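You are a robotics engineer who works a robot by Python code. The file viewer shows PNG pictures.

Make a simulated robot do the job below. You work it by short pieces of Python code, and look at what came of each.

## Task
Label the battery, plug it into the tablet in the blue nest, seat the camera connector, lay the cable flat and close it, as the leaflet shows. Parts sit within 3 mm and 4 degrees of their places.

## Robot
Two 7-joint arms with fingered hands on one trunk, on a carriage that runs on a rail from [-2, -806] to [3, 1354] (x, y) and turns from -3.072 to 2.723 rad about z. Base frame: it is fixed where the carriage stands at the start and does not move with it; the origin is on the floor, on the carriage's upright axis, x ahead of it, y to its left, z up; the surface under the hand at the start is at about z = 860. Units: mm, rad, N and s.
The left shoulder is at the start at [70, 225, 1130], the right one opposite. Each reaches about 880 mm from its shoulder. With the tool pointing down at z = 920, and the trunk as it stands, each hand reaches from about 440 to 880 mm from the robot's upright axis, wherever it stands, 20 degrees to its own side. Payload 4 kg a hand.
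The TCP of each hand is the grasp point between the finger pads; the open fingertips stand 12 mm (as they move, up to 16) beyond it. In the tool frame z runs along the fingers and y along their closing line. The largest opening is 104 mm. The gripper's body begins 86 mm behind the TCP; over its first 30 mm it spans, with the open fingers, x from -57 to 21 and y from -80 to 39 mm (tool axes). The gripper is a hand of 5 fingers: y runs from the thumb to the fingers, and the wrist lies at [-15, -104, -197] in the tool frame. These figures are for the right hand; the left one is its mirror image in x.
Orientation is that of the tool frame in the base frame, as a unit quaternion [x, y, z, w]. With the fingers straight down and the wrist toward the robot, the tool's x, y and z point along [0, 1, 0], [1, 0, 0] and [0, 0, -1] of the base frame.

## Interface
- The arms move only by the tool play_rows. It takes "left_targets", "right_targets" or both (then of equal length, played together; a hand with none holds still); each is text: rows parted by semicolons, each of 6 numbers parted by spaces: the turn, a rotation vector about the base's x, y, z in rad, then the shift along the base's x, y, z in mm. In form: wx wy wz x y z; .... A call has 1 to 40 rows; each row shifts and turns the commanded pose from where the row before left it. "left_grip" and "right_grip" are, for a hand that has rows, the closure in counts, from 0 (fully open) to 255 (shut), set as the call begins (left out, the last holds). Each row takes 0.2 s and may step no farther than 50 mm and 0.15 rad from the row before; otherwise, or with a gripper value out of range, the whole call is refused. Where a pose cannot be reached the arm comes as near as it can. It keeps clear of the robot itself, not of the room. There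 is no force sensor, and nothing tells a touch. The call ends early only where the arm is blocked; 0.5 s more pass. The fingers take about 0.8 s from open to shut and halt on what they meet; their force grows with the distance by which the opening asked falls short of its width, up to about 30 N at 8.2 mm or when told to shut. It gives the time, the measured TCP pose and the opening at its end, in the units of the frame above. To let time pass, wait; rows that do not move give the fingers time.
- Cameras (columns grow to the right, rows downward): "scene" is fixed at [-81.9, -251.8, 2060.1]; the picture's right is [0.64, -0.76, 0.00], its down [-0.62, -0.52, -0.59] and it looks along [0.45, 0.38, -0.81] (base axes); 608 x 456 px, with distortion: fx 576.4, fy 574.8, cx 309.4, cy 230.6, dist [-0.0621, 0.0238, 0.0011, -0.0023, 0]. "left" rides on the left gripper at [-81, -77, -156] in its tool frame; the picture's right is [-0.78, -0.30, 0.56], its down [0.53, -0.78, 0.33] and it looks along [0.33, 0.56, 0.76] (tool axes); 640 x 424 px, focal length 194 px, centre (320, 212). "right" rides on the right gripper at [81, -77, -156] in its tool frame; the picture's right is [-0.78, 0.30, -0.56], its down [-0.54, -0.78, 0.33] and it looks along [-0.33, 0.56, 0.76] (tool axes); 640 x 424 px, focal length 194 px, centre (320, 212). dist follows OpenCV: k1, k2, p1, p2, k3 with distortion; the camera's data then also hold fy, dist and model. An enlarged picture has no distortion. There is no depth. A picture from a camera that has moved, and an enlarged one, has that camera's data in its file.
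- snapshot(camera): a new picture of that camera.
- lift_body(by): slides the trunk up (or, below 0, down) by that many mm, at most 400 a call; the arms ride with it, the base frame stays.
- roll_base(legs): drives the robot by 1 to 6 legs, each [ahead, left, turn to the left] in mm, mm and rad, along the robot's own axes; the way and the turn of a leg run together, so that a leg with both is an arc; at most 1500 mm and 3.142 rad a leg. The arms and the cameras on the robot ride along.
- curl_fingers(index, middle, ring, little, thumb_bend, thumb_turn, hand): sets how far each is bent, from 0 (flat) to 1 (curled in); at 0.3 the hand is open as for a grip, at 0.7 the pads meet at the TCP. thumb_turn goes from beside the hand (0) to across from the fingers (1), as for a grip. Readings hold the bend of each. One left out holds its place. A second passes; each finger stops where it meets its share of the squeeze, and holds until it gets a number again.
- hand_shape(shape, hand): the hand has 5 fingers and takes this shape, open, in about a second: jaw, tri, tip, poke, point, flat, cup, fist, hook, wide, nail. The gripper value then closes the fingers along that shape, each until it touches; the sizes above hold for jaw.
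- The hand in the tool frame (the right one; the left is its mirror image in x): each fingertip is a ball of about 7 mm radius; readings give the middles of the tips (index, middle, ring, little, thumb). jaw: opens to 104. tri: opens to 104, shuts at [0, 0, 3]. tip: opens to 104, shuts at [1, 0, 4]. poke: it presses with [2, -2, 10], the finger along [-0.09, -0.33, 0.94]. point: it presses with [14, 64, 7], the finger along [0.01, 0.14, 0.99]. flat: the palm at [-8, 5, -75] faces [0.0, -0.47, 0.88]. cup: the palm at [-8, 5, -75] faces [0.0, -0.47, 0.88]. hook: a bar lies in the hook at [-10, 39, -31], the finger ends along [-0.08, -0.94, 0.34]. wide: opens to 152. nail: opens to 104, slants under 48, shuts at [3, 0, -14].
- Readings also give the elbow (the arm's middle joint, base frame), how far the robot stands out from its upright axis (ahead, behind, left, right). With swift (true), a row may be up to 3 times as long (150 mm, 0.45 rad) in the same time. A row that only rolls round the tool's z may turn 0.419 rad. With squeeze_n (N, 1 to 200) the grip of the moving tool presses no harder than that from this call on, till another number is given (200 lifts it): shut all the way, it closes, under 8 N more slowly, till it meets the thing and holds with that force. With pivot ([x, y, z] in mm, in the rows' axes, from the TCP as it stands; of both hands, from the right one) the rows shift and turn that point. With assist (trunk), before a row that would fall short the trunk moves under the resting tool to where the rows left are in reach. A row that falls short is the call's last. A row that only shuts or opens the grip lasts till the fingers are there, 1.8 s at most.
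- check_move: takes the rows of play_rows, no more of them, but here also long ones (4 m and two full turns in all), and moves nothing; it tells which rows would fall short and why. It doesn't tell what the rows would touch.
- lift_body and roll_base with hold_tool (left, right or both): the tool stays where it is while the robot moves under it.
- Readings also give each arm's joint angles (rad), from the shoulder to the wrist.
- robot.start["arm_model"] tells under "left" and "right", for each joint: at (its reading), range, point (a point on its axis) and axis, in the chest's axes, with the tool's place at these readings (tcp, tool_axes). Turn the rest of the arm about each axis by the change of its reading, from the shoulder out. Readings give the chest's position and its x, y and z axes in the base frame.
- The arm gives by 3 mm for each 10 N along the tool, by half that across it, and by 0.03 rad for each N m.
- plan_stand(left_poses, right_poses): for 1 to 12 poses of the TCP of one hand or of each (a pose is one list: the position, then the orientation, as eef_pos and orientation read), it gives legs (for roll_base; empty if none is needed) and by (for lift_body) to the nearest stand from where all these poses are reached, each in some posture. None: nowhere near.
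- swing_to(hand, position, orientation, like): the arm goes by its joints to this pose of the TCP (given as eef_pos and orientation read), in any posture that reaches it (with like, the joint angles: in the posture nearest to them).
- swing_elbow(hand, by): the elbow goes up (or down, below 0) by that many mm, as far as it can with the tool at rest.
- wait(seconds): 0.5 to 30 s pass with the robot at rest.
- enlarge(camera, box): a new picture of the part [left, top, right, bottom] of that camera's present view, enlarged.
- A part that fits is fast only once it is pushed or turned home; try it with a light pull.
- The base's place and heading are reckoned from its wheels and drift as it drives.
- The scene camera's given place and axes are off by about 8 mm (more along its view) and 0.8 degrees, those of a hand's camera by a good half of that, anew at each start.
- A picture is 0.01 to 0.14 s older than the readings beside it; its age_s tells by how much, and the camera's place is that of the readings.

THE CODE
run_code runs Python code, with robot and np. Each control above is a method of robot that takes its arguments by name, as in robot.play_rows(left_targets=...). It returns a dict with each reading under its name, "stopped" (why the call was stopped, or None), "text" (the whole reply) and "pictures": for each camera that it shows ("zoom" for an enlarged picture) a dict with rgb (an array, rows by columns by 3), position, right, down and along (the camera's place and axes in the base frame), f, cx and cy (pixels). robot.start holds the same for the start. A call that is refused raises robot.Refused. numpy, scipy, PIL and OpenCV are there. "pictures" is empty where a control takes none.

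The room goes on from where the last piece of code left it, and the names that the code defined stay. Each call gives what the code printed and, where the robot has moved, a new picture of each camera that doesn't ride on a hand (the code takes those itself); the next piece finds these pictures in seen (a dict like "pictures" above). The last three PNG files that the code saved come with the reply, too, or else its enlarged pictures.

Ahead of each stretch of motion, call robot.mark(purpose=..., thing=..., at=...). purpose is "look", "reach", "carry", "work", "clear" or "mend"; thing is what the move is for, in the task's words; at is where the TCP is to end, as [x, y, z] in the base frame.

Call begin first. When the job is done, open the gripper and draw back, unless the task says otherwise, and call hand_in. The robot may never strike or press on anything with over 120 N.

Request:
begin()

```text
The code runs in /workdir/runs/start0.
time_s: 0.0
left_eef_pos: [399.0, 345.2, 1137.2]
left_orientation: [0.707, 0.707, 0.001, 0.0]
left_finger_gap: 103.7
left_shape: jaw
left_bend: [0.3, 0.3, 0.3, 0.3, 0.3, 0.97]
left_fingertips: [[-5.9, 58.0, 2.6], [10.5, 58.8, 4.0], [28.8, 60.1, -0.5], [42.1, 56.9, -19.0], [0.1, -59.2, 1.7]]
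left_joint angles: [0.302, 1.855, 0.302, 2.21, 1.756, -1.368, 0.712]
left_elbow: [59.3, 545.1, 1233.4]
right_eef_pos: [524.2, -70.0, 1186.0]
right_orientation: [0.707, 0.707, 0.0, 0.0]
right_finger_gap: 103.7
right_shape: jaw
right_bend: [0.3, 0.3, 0.3, 0.3, 0.3, 0.97]
right_fingertips: [[6.2, 58.2, 3.6], [-11.7, 59.2, 3.9], [-27.6, 58.7, -0.6], [-43.2, 57.1, -18.8], [-0.1, -59.4, 1.2]]
right_joint angles: [1.976, 0.501, -1.283, 1.751, -1.752, 1.772, -1.943]
right_elbow: [348.5, -370.6, 1254.4]
trunk travel left (down, up): [-625.0, 315.0]
robot x, y, heading: [4.4, -0.5, -0.004]
stands out: [600.0, 228.0, 1574.0, 1026.0]
chest position: [0.9, 0.2, 1129.7]
chest axes: [[1.0, 0.0, 0.0], [0.0, 1.0, 0.0], [0.0, 0.0, 1.0]]
at 0 s; pictures: scene
```

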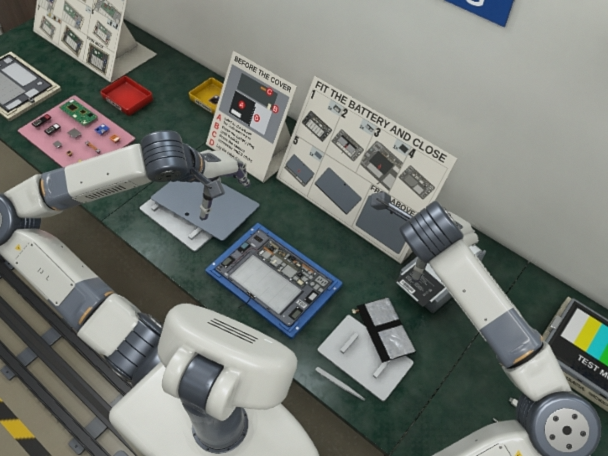

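```python
from PIL import Image
import cv2
def save(p,name):
    Image.fromarray(np.asarray(p['rgb']).astype(np.uint8)).save(name)
print(robot.start.keys())
r=robot.enlarge(camera='scene',box=[270,65,470,265]);p=r['pictures']['zoom'];save(p,'a.png');print({k:v for k,v in p.items() if k!='rgb'},p['rgb'].shape)
r=robot.enlarge(camera='scene',box=[190,45,330,185]);save(r['pictures']['zoom'],'b.png')
r=robot.enlarge(camera='scene',box=[200,205,350,345]);save(r['pictures']['zoom'],'c.png')
```

```text
dict_keys(['stopped', 'text', 'time_s', 'left_eef_pos', 'left_orientation', 'left_finger_gap', 'left_shape', 'left_bend', 'left_fingertips', 'left_joint angles', 'left_elbow', 'right_eef_pos', 'right_orientation', 'right_finger_gap', 'right_shape', 'right_bend', 'right_fingertips', 'right_joint angles', 'right_elbow', 'trunk travel left (down, up)', 'robot x, y, heading', 'stands out', 'chest position', 'chest axes', 'pictures', 'arm_model'])
{'position': array([ -81.9, -251.8, 2060.1]), 'right': array([ 0.6442, -0.7649,  0.    ]), 'down': array([-0.6177, -0.5202, -0.5897]), 'along': array([ 0.4511,  0.3799, -0.8076]), 'f': 1291.6, 'cx': 165.9, 'cy': 376.5, 'age_s': 0.035} (454, 608, 3)
at 0 s; pictures: a.png, b.png, c.png
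```

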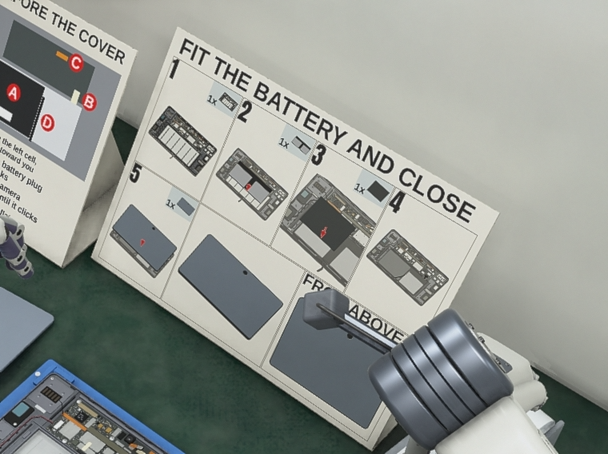

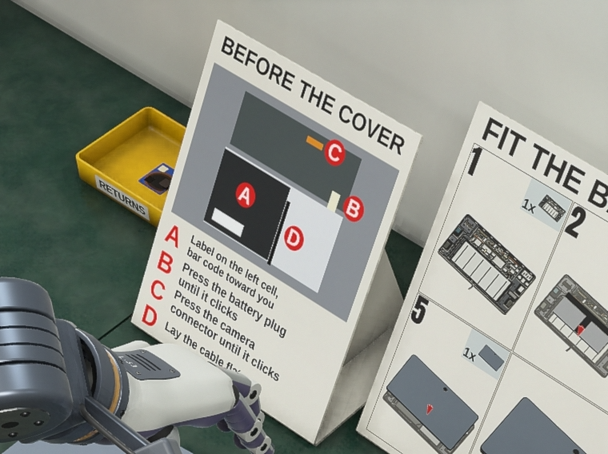

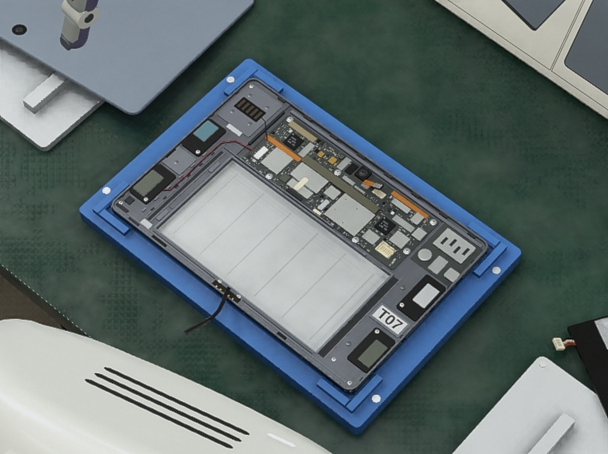

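```python
def zoom(cam,box,name,scale=1):
    r=robot.enlarge(camera=cam,box=box);p=r['pictures']['zoom']
    im=Image.fromarray(np.asarray(p['rgb']).astype(np.uint8))
    if scale!=1: im=im.resize((int(im.width*scale),int(im.height*scale)),Image.LANCZOS)
    im.save(name);return p
zoom('scene',[290,90,380,160],'a.png',1.7)
zoom('scene',[350,130,440,205],'b.png',1.7)
zoom('scene',[275,140,375,220],'c.png',1.7)
```

```text
at 0 s; pictures: a.png, b.png, c.png
```

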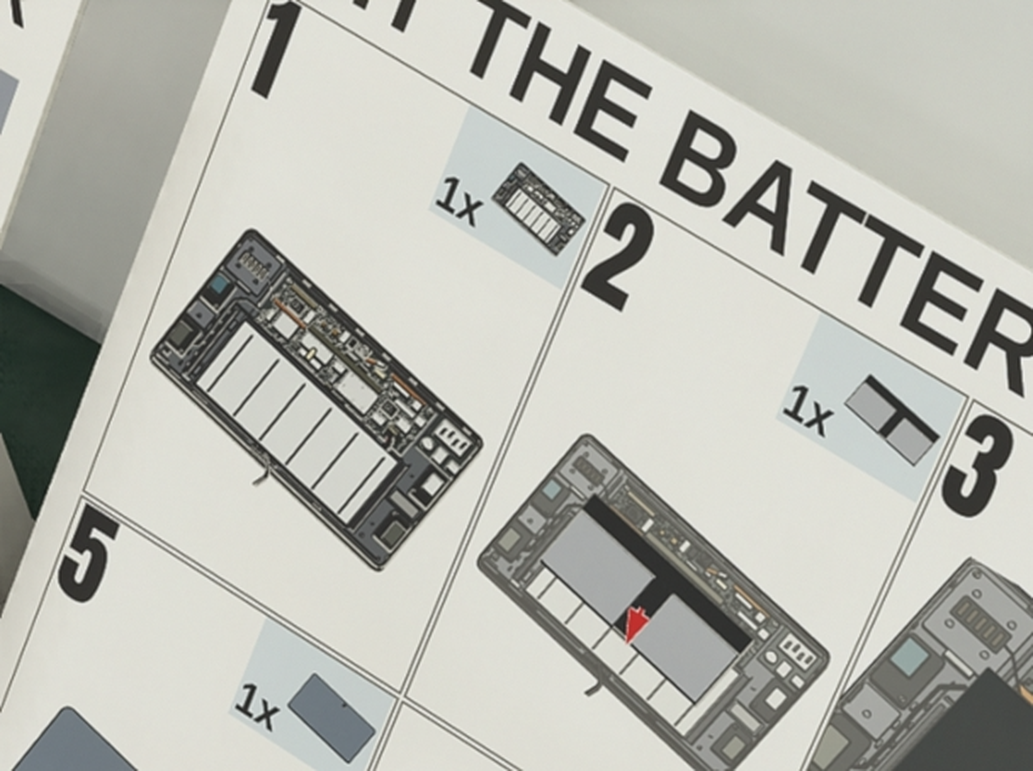

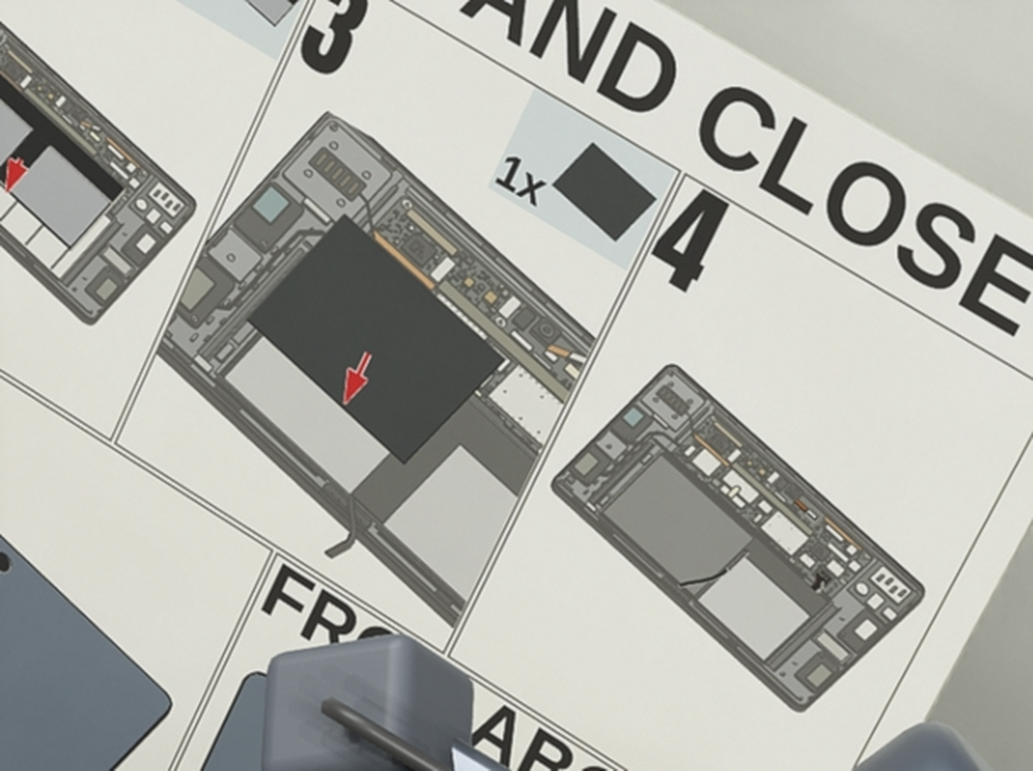

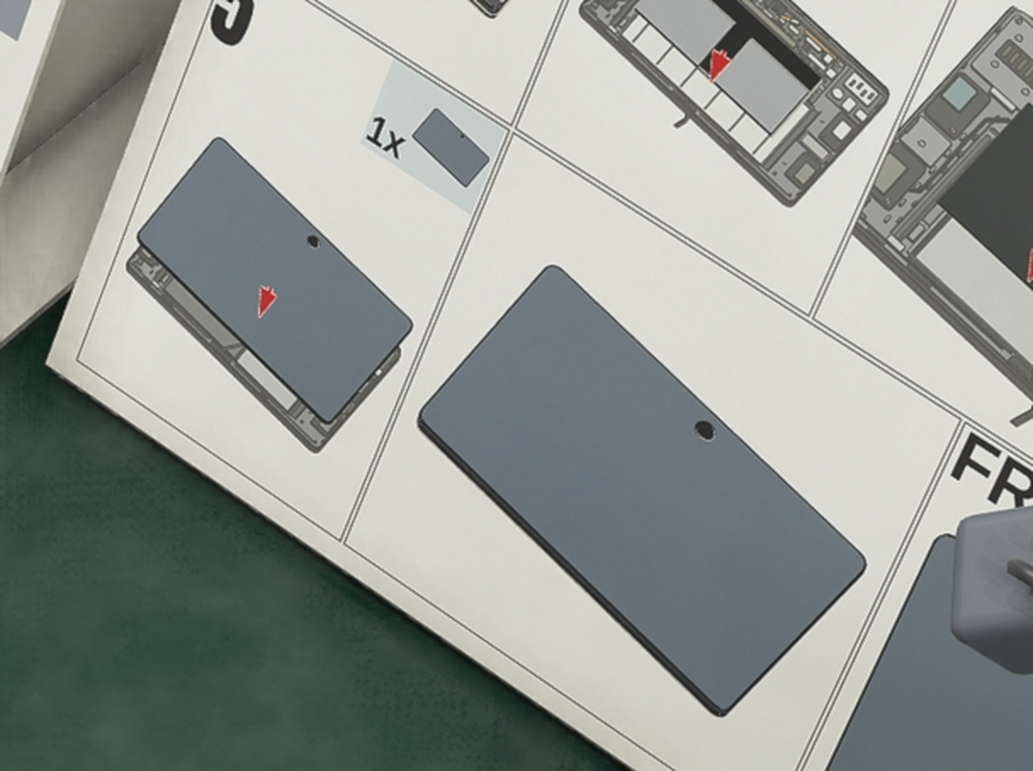

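```python
zoom('scene',[305,285,435,405],'a.png',1.7)
zoom('scene',[130,160,270,265],'b.png',1.7)
zoom('scene',[380,205,500,325],'c.png',1.7)
```

```text
at 0 s; pictures: a.png, b.png, c.png
```

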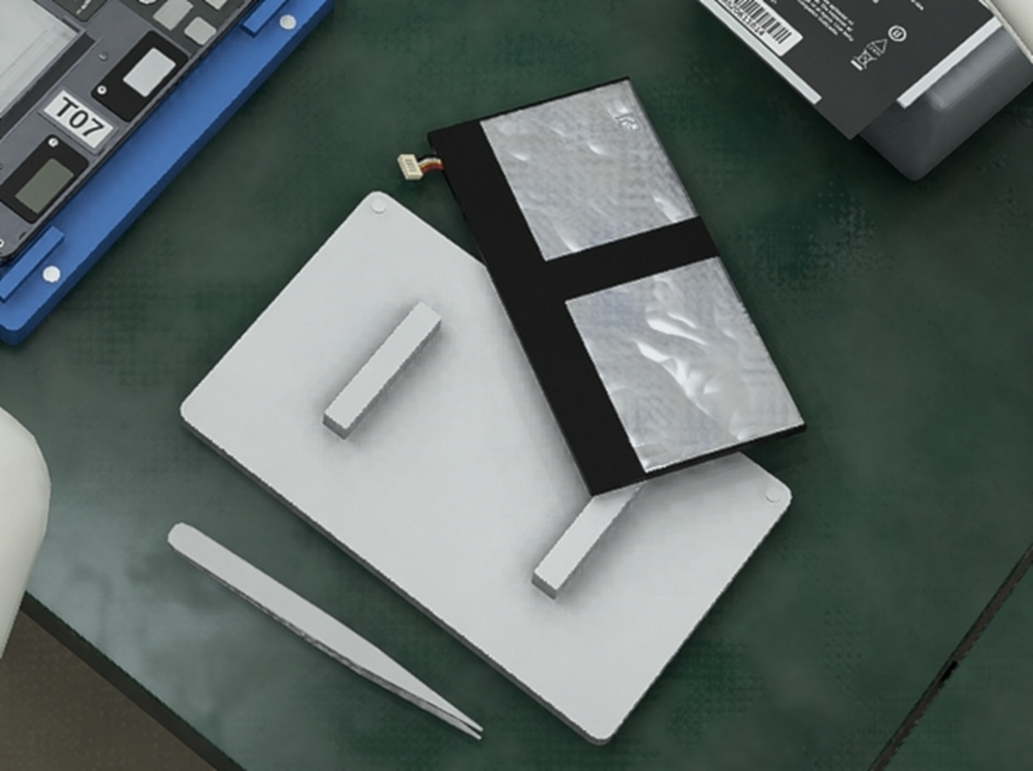

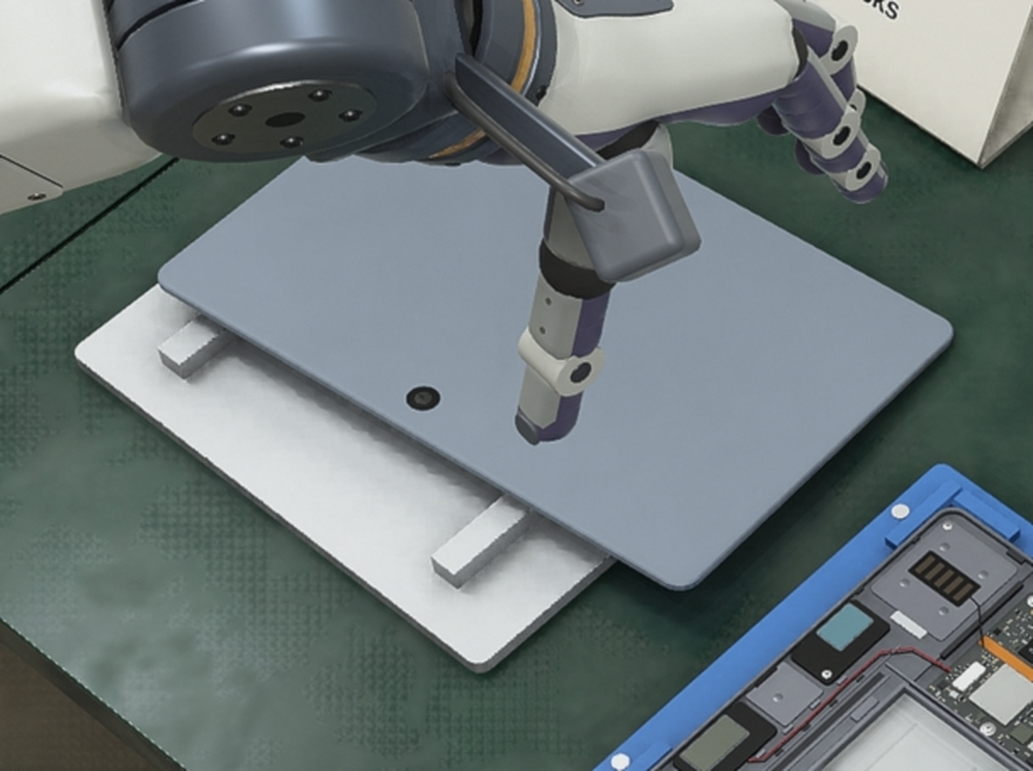

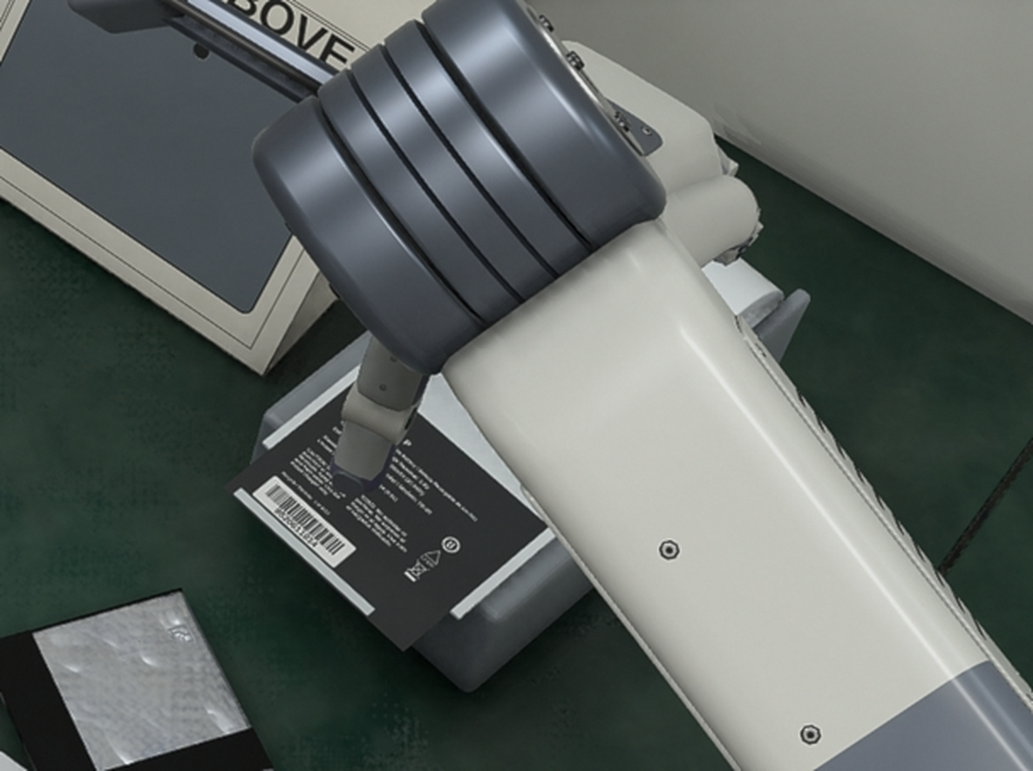

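```python
for c,n in (('left','a.png'),('right','b.png')):
    p=robot.snapshot(camera=c)['pictures'][c];Image.fromarray(p['rgb']).resize((1280,848),Image.LANCZOS).save(n);print({k:v for k,v in p.items() if k!='rgb'})
zoom('scene',[200,110,290,180],'c.png',1.7)
print(robot.start['arm_model'])
print(robot.start['pictures']['scene'].keys())
```

```text
{'position': array([ 322.3,  263.7, 1292.7]), 'right': array([-0.2953, -0.7764, -0.5567]), 'down': array([-0.7773,  0.5341, -0.3325]), 'along': array([ 0.5555,  0.3346, -0.7613]), 'f': 194.1, 'cx': 320.0, 'cy': 212.0, 'age_s': 0.022}
{'position': array([ 446. ,   10. , 1342.6]), 'right': array([ 0.2969, -0.7763,  0.556 ]), 'down': array([-0.7764, -0.5353, -0.3328]), 'along': array([ 0.556 , -0.3328, -0.7617]), 'f': 194.1, 'cx': 320.0, 'cy': 212.0, 'age_s': 0.042}
{'left': {'at': [0.30142, 1.85511, 0.30177, 2.21028, 1.75528, -1.36869, 0.71192], 'range': [[-1.15192, 2.96706], [-0.40143, 2.56563], [-2.56563, 2.56563], [0.03491, 2.51327], [-2.86234, 2.86234], [-2.00713, 2.00713], [-3.00197, 3.00197]], 'point': [[70.0, 155.0, 0.0], [70.0, 225.0, 0.0], [61.5, 322.9, 27.3], [58.2, 549.7, 102.2], [139.8, 498.6, 142.5], [295.0, 359.4, 204.7], [328.1, 359.4, 160.8]], 'axis': [[0.0, -1.0, 0.0], [0.9549, 0.0, 0.297], [0.0833, -0.9598, -0.2679], [0.5559, 0.2679, -0.7869], [-0.7134, 0.6397, -0.2862], [-0.5214, -0.7573, -0.3931], [-0.6019, -0.0001, 0.7986]], 'slides': [False, False, False, False, False, False, False], 'tcp': [399.5, 344.4, 7.5], 'tool_axes': [[-0.0004, 1.0, -0.0001], [1.0, 0.0004, 0.0001], [0.0001, -0.0001, -1.0]]}, 'right': {'at': [1.97536, 0.50161, -1.28369, 1.75004, -1.75161, 1.77133, -1.94203], 'range': [[-1.15192, 2.96706], [-0.40143, 2.56563], [-2.56563, 2.56563], [0.03491, 2.51327], [-2.86234, 2.86234], [-2.00713,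 2.00713], [-3.00197, 3.00197]], 'point': [[70.0, -155.0, 0.0], [70.0, -225.0, 0.0], [152.2, -274.0, 35.2], [350.3, -371.7, 126.2], [384.0, -284.6, 172.8], [419.6, -85.9, 254.0], [452.7, -85.9, 210.1]], 'axis': [[0.0, -1.0, 0.0], [0.3937, 0.0, -0.9193], [0.806, -0.4808, 0.3452], [-0.5027, -0.2483, 0.828], [0.1636, 0.9132, 0.3732], [-0.7446, 0.3625, -0.5605], [0.6016, 0.0006, -0.7988]], 'slides': [False, False, False, False, False, False, False], 'tcp': [524.0, -70.8, 56.7], 'tool_axes': [[-0.0005, 1.0, 0.0003], [1.0, 0.0005, -0.0003], [-0.0003, 0.0003, -1.0]]}}
dict_keys(['position', 'right', 'down', 'along', 'f', 'cx', 'cy', 'fy', 'dist', 'model', 'age_s', 'rgb'])
at 0 s; pictures: a.png, b.png, c.png
```

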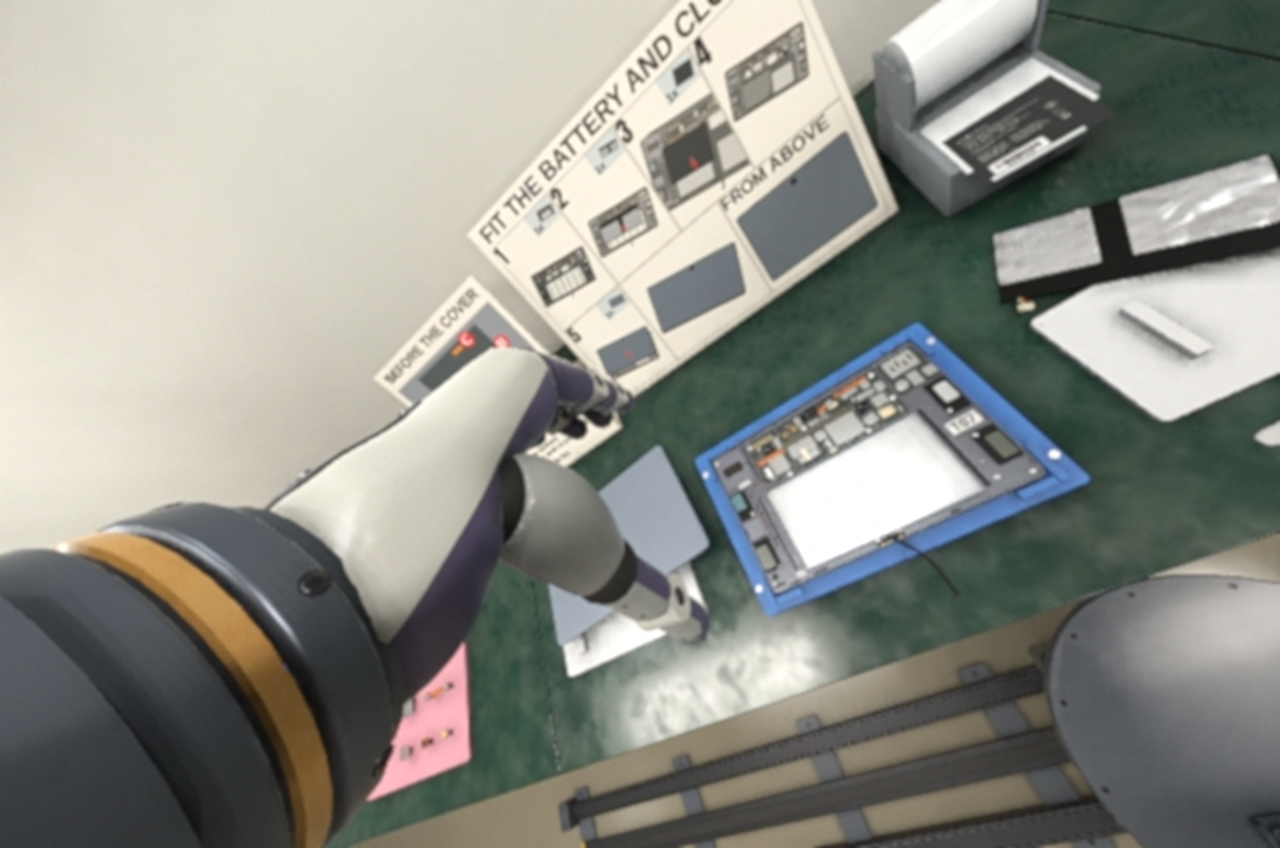

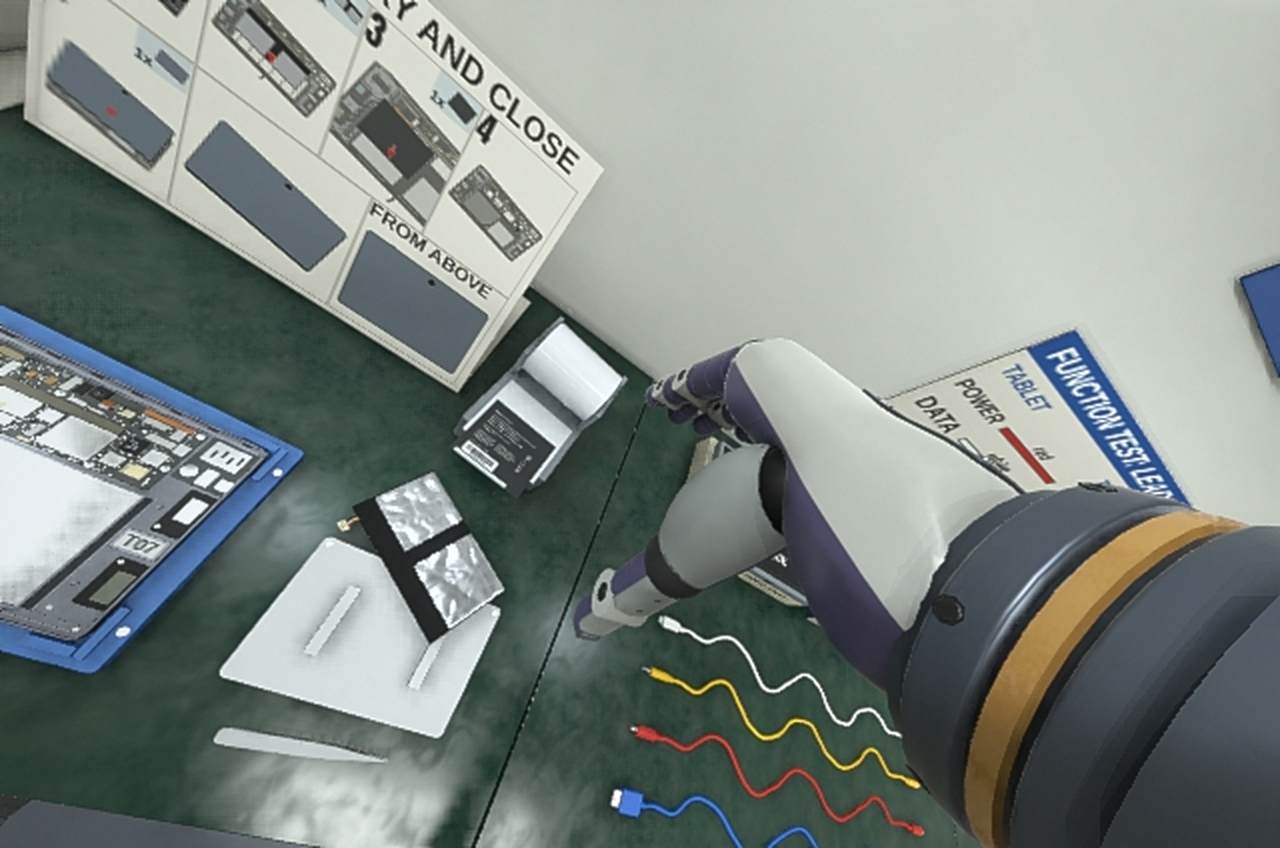

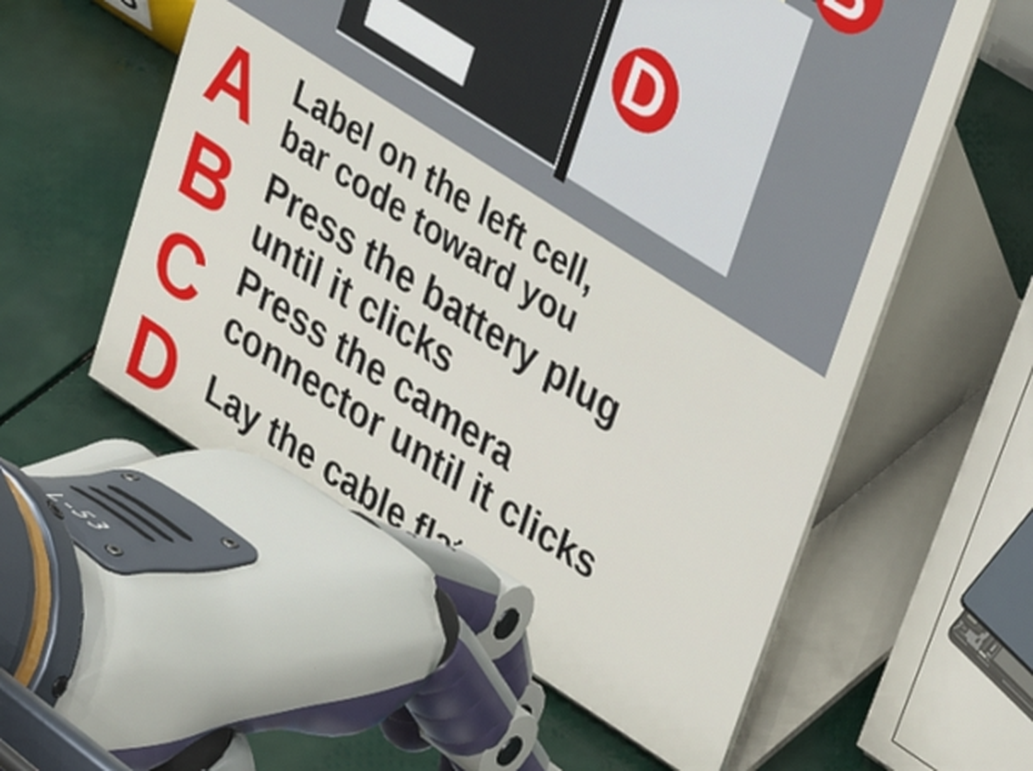

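```python
import pickle,os
P={}
def Z(cam,box,name,scale=1.7,key=None):
    p=zoom(cam,box,name,scale); p['scale']=scale; P[key or name[:-4]]=p; return p
for c in ('scene','left','right'):
    P[c+'0']=robot.snapshot(camera=c)['pictures'][c]
Z('right',[160,225,270,330],'r_bat.png')
Z('right',[215,150,325,255],'r_lab.png')
Z('left',[480,55,640,170],'l_bat.png')
```

```text
at 0 s; pictures: r_bat.png, r_lab.png, l_bat.png
```

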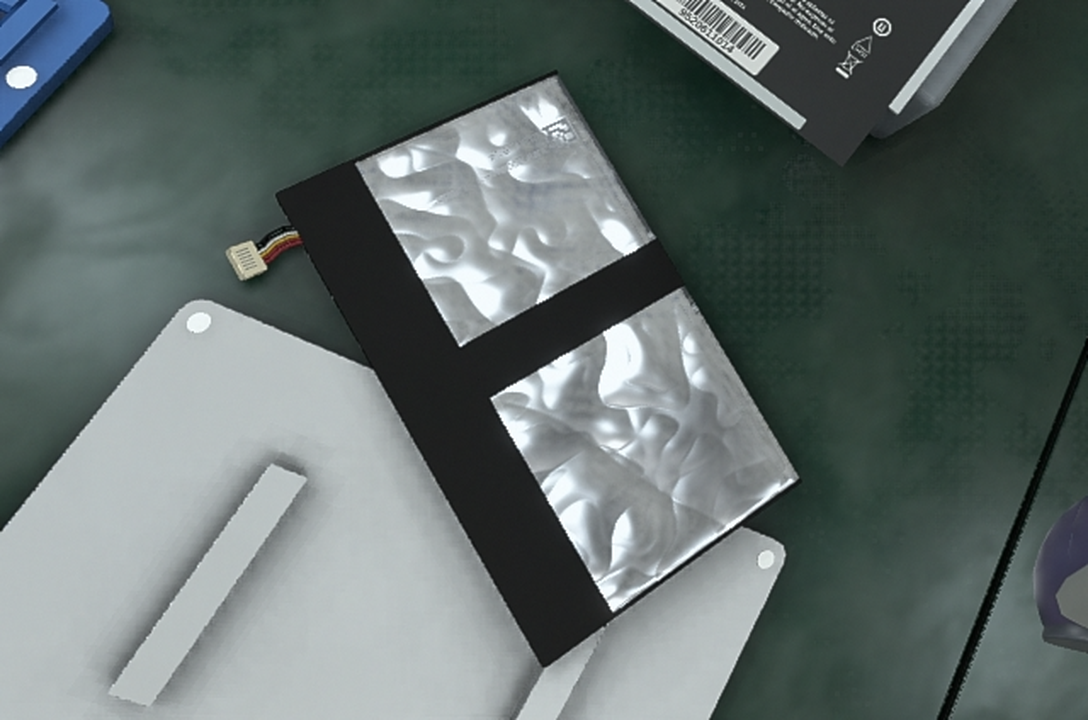

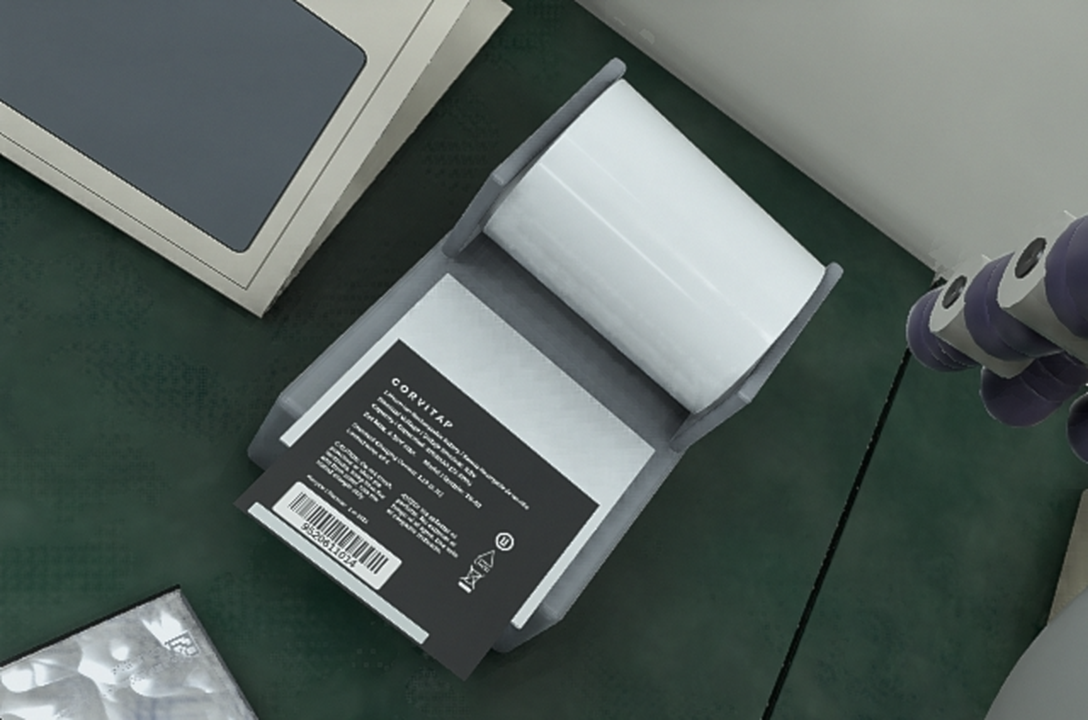

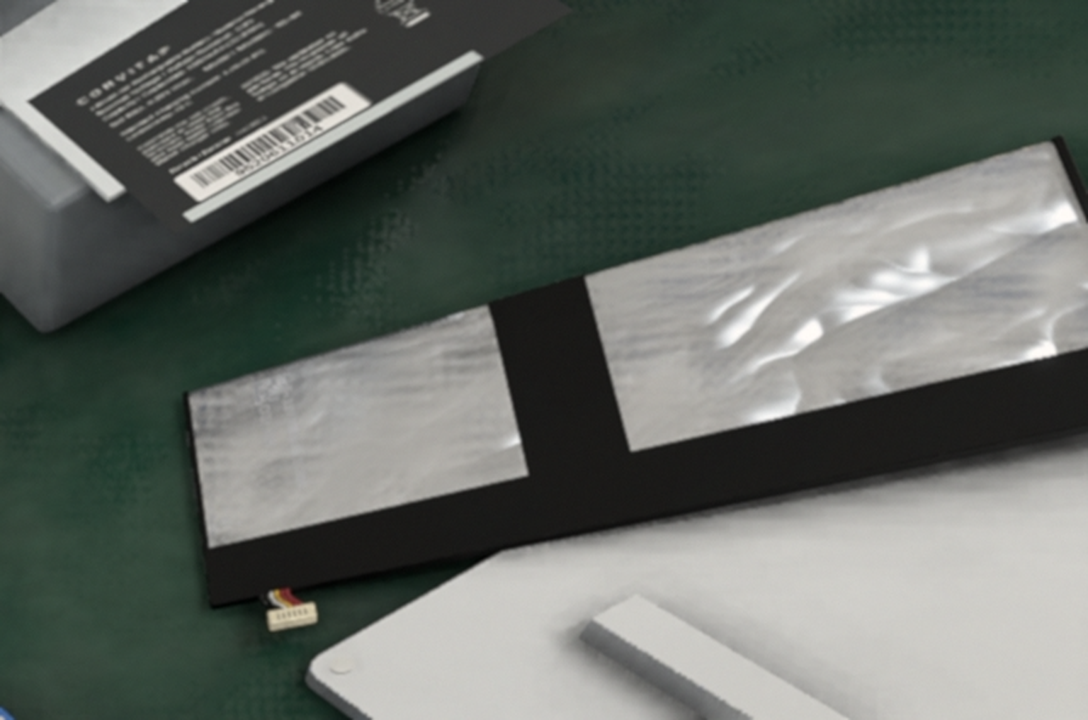

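```python
Z('scene',[240,220,340,295],'s_t1.png',2)
Z('scene',[205,245,305,320],'s_t2.png',2)
Z('left',[340,150,550,310],'l_t.png',2)
```

```text
at 0 s; pictures: s_t1.png, s_t2.png, l_t.png
```

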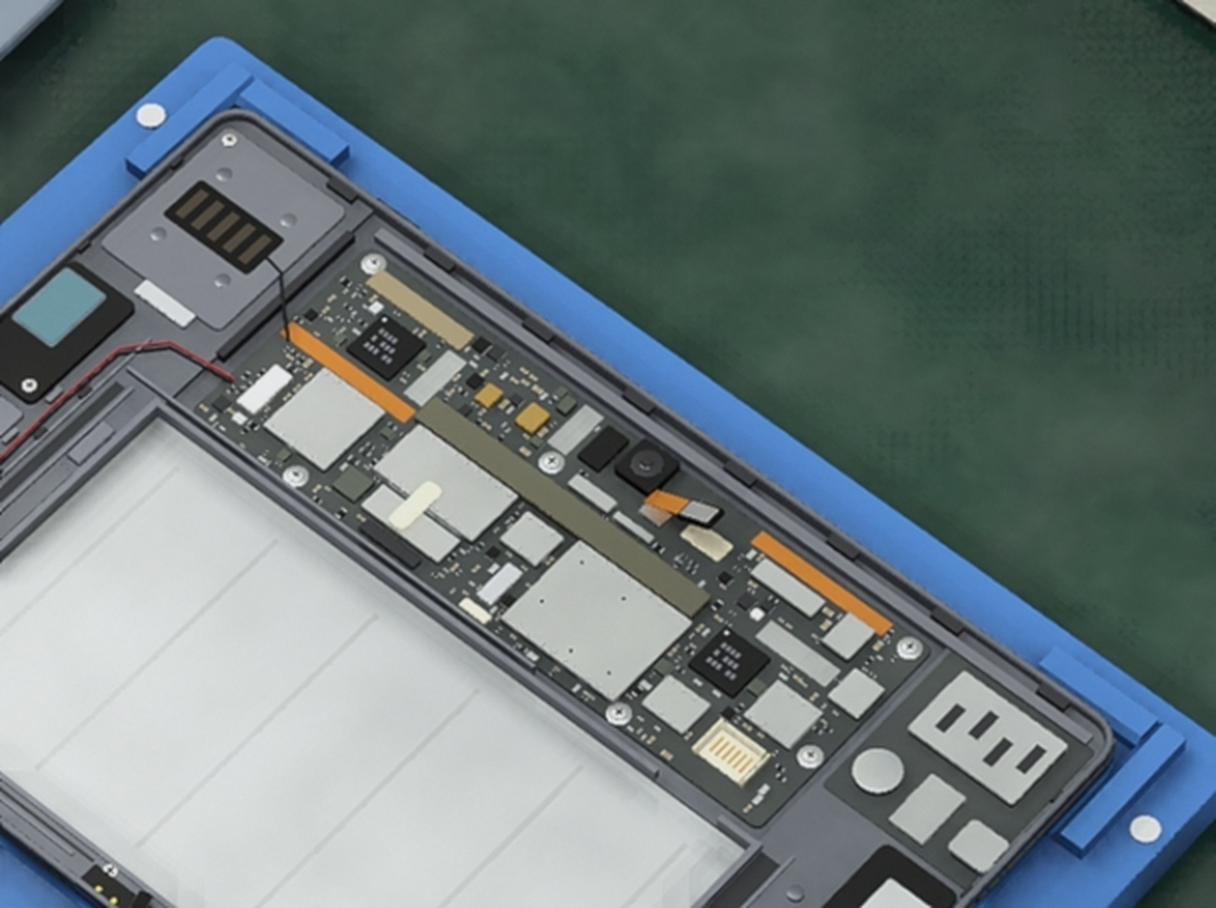

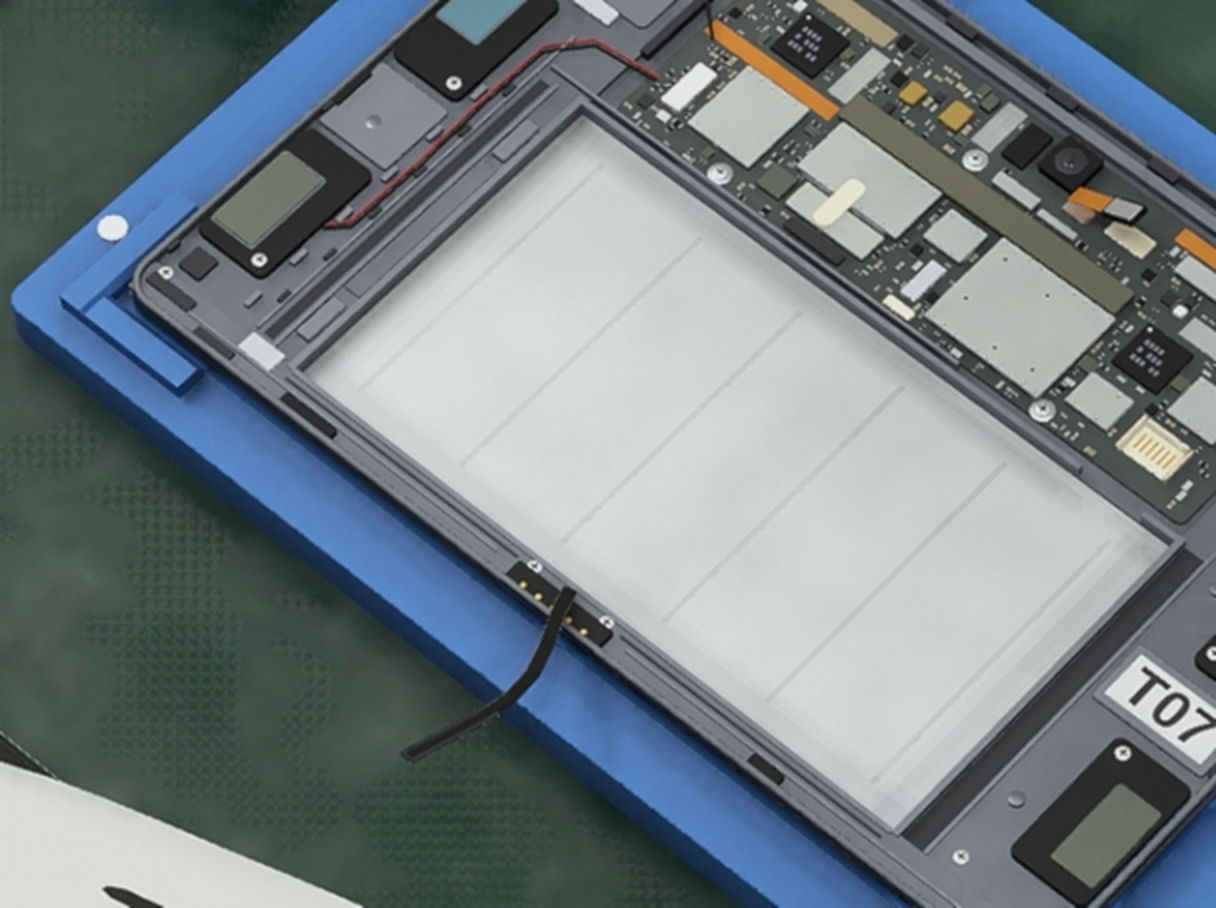

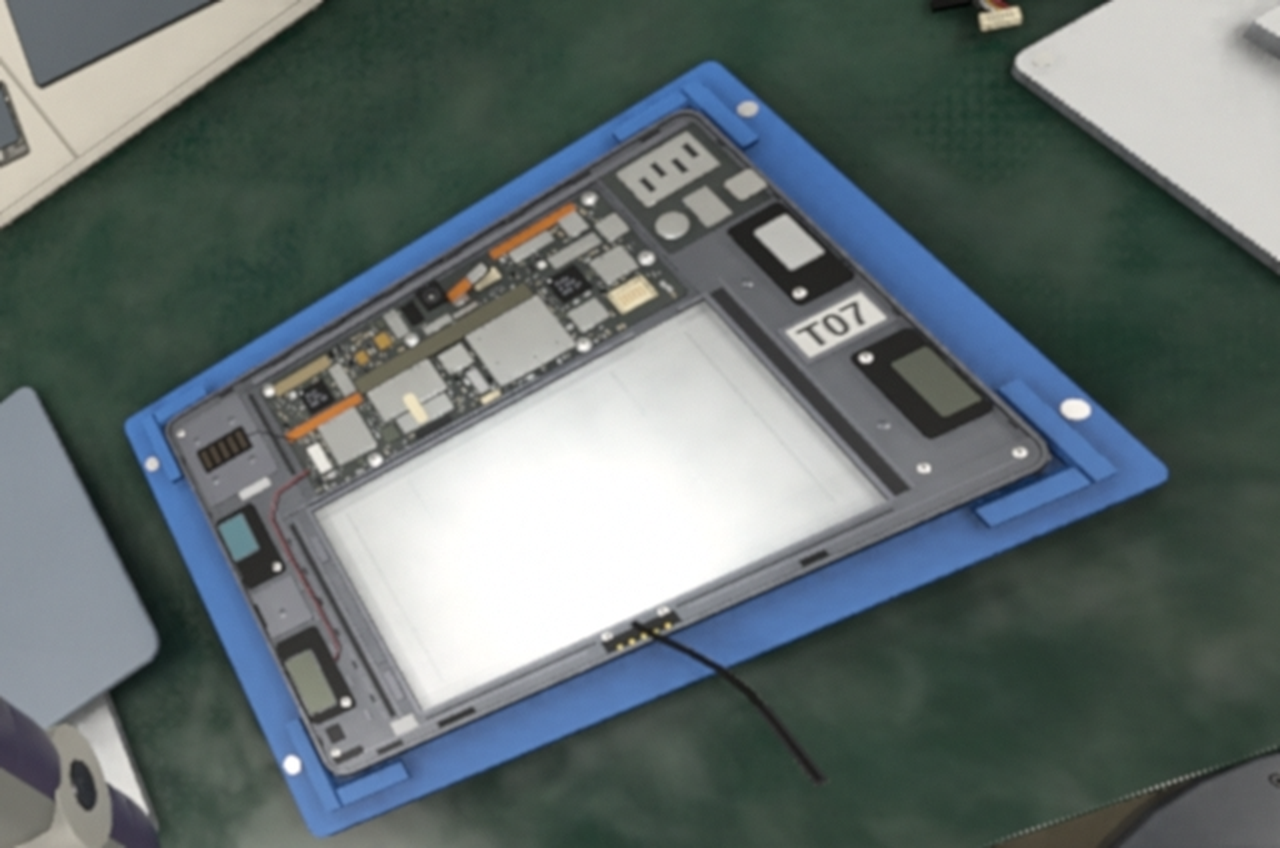

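```python
from scipy.spatial.transform import Rotation as Rot
from scipy.optimize import least_squares
np.set_printoptions(precision=2,suppress=True,linewidth=160)
def ray(p,u,v):
    s=p.get('scale',1)
    d=p['right']*(u/s-p['cx'])/p['f']+p['down']*(v/s-p['cy'])/p['f']+p['along']
    return np.array(p['position'],float),d/np.linalg.norm(d)
def onz(p,u,v,z):
    o,d=ray(p,u,v);return o+d*(z-o[2])/d[2]
def tri(obs):
    A=np.zeros((3,3));b=np.zeros(3);R=[]
    for p,u,v in obs:
        o,d=ray(p,u,v);M=np.eye(3)-np.outer(d,d);A+=M;b+=M@o;R.append((o,M))
    x=np.linalg.solve(A,b);return x,np.array([np.linalg.norm(M@(x-o)) for o,M in R])
Z('scene',[305,285,435,405],'s_bat.png',1.7)
Z('right',[0,140,170,345],'r_t.png',2)
Z('scene',[200,205,350,345],'s_t.png',2)
for k in P: print(k,P[k]['rgb'].shape,P[k]['f'],P[k]['cx'],P[k]['cy'])
```

```text
scene0 (456, 608, 3) 576.4 309.4 230.6
left0 (424, 640, 3) 194.1 320.0 212.0
right0 (424, 640, 3) 194.1 320.0 212.0
r_bat (424, 640, 3) 783.7 744.0 -52.5
r_lab (424, 640, 3) 783.7 521.9 250.4
l_bat (424, 640, 3) 715.5 -539.8 578.9
s_t1 (454, 608, 3) 3479.0 420.8 64.0
s_t2 (454, 608, 3) 3471.2 632.1 -86.8
l_t (424, 640, 3) 514.3 -11.2 164.3
s_bat (454, 608, 3) 2150.9 75.3 -203.7
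r_t (424, 640, 3) 401.4 661.9 148.9
s_t (454, 608, 3) 1860.2 415.0 83.1
at 0 s; pictures: s_bat.png, r_t.png, s_t.png
```

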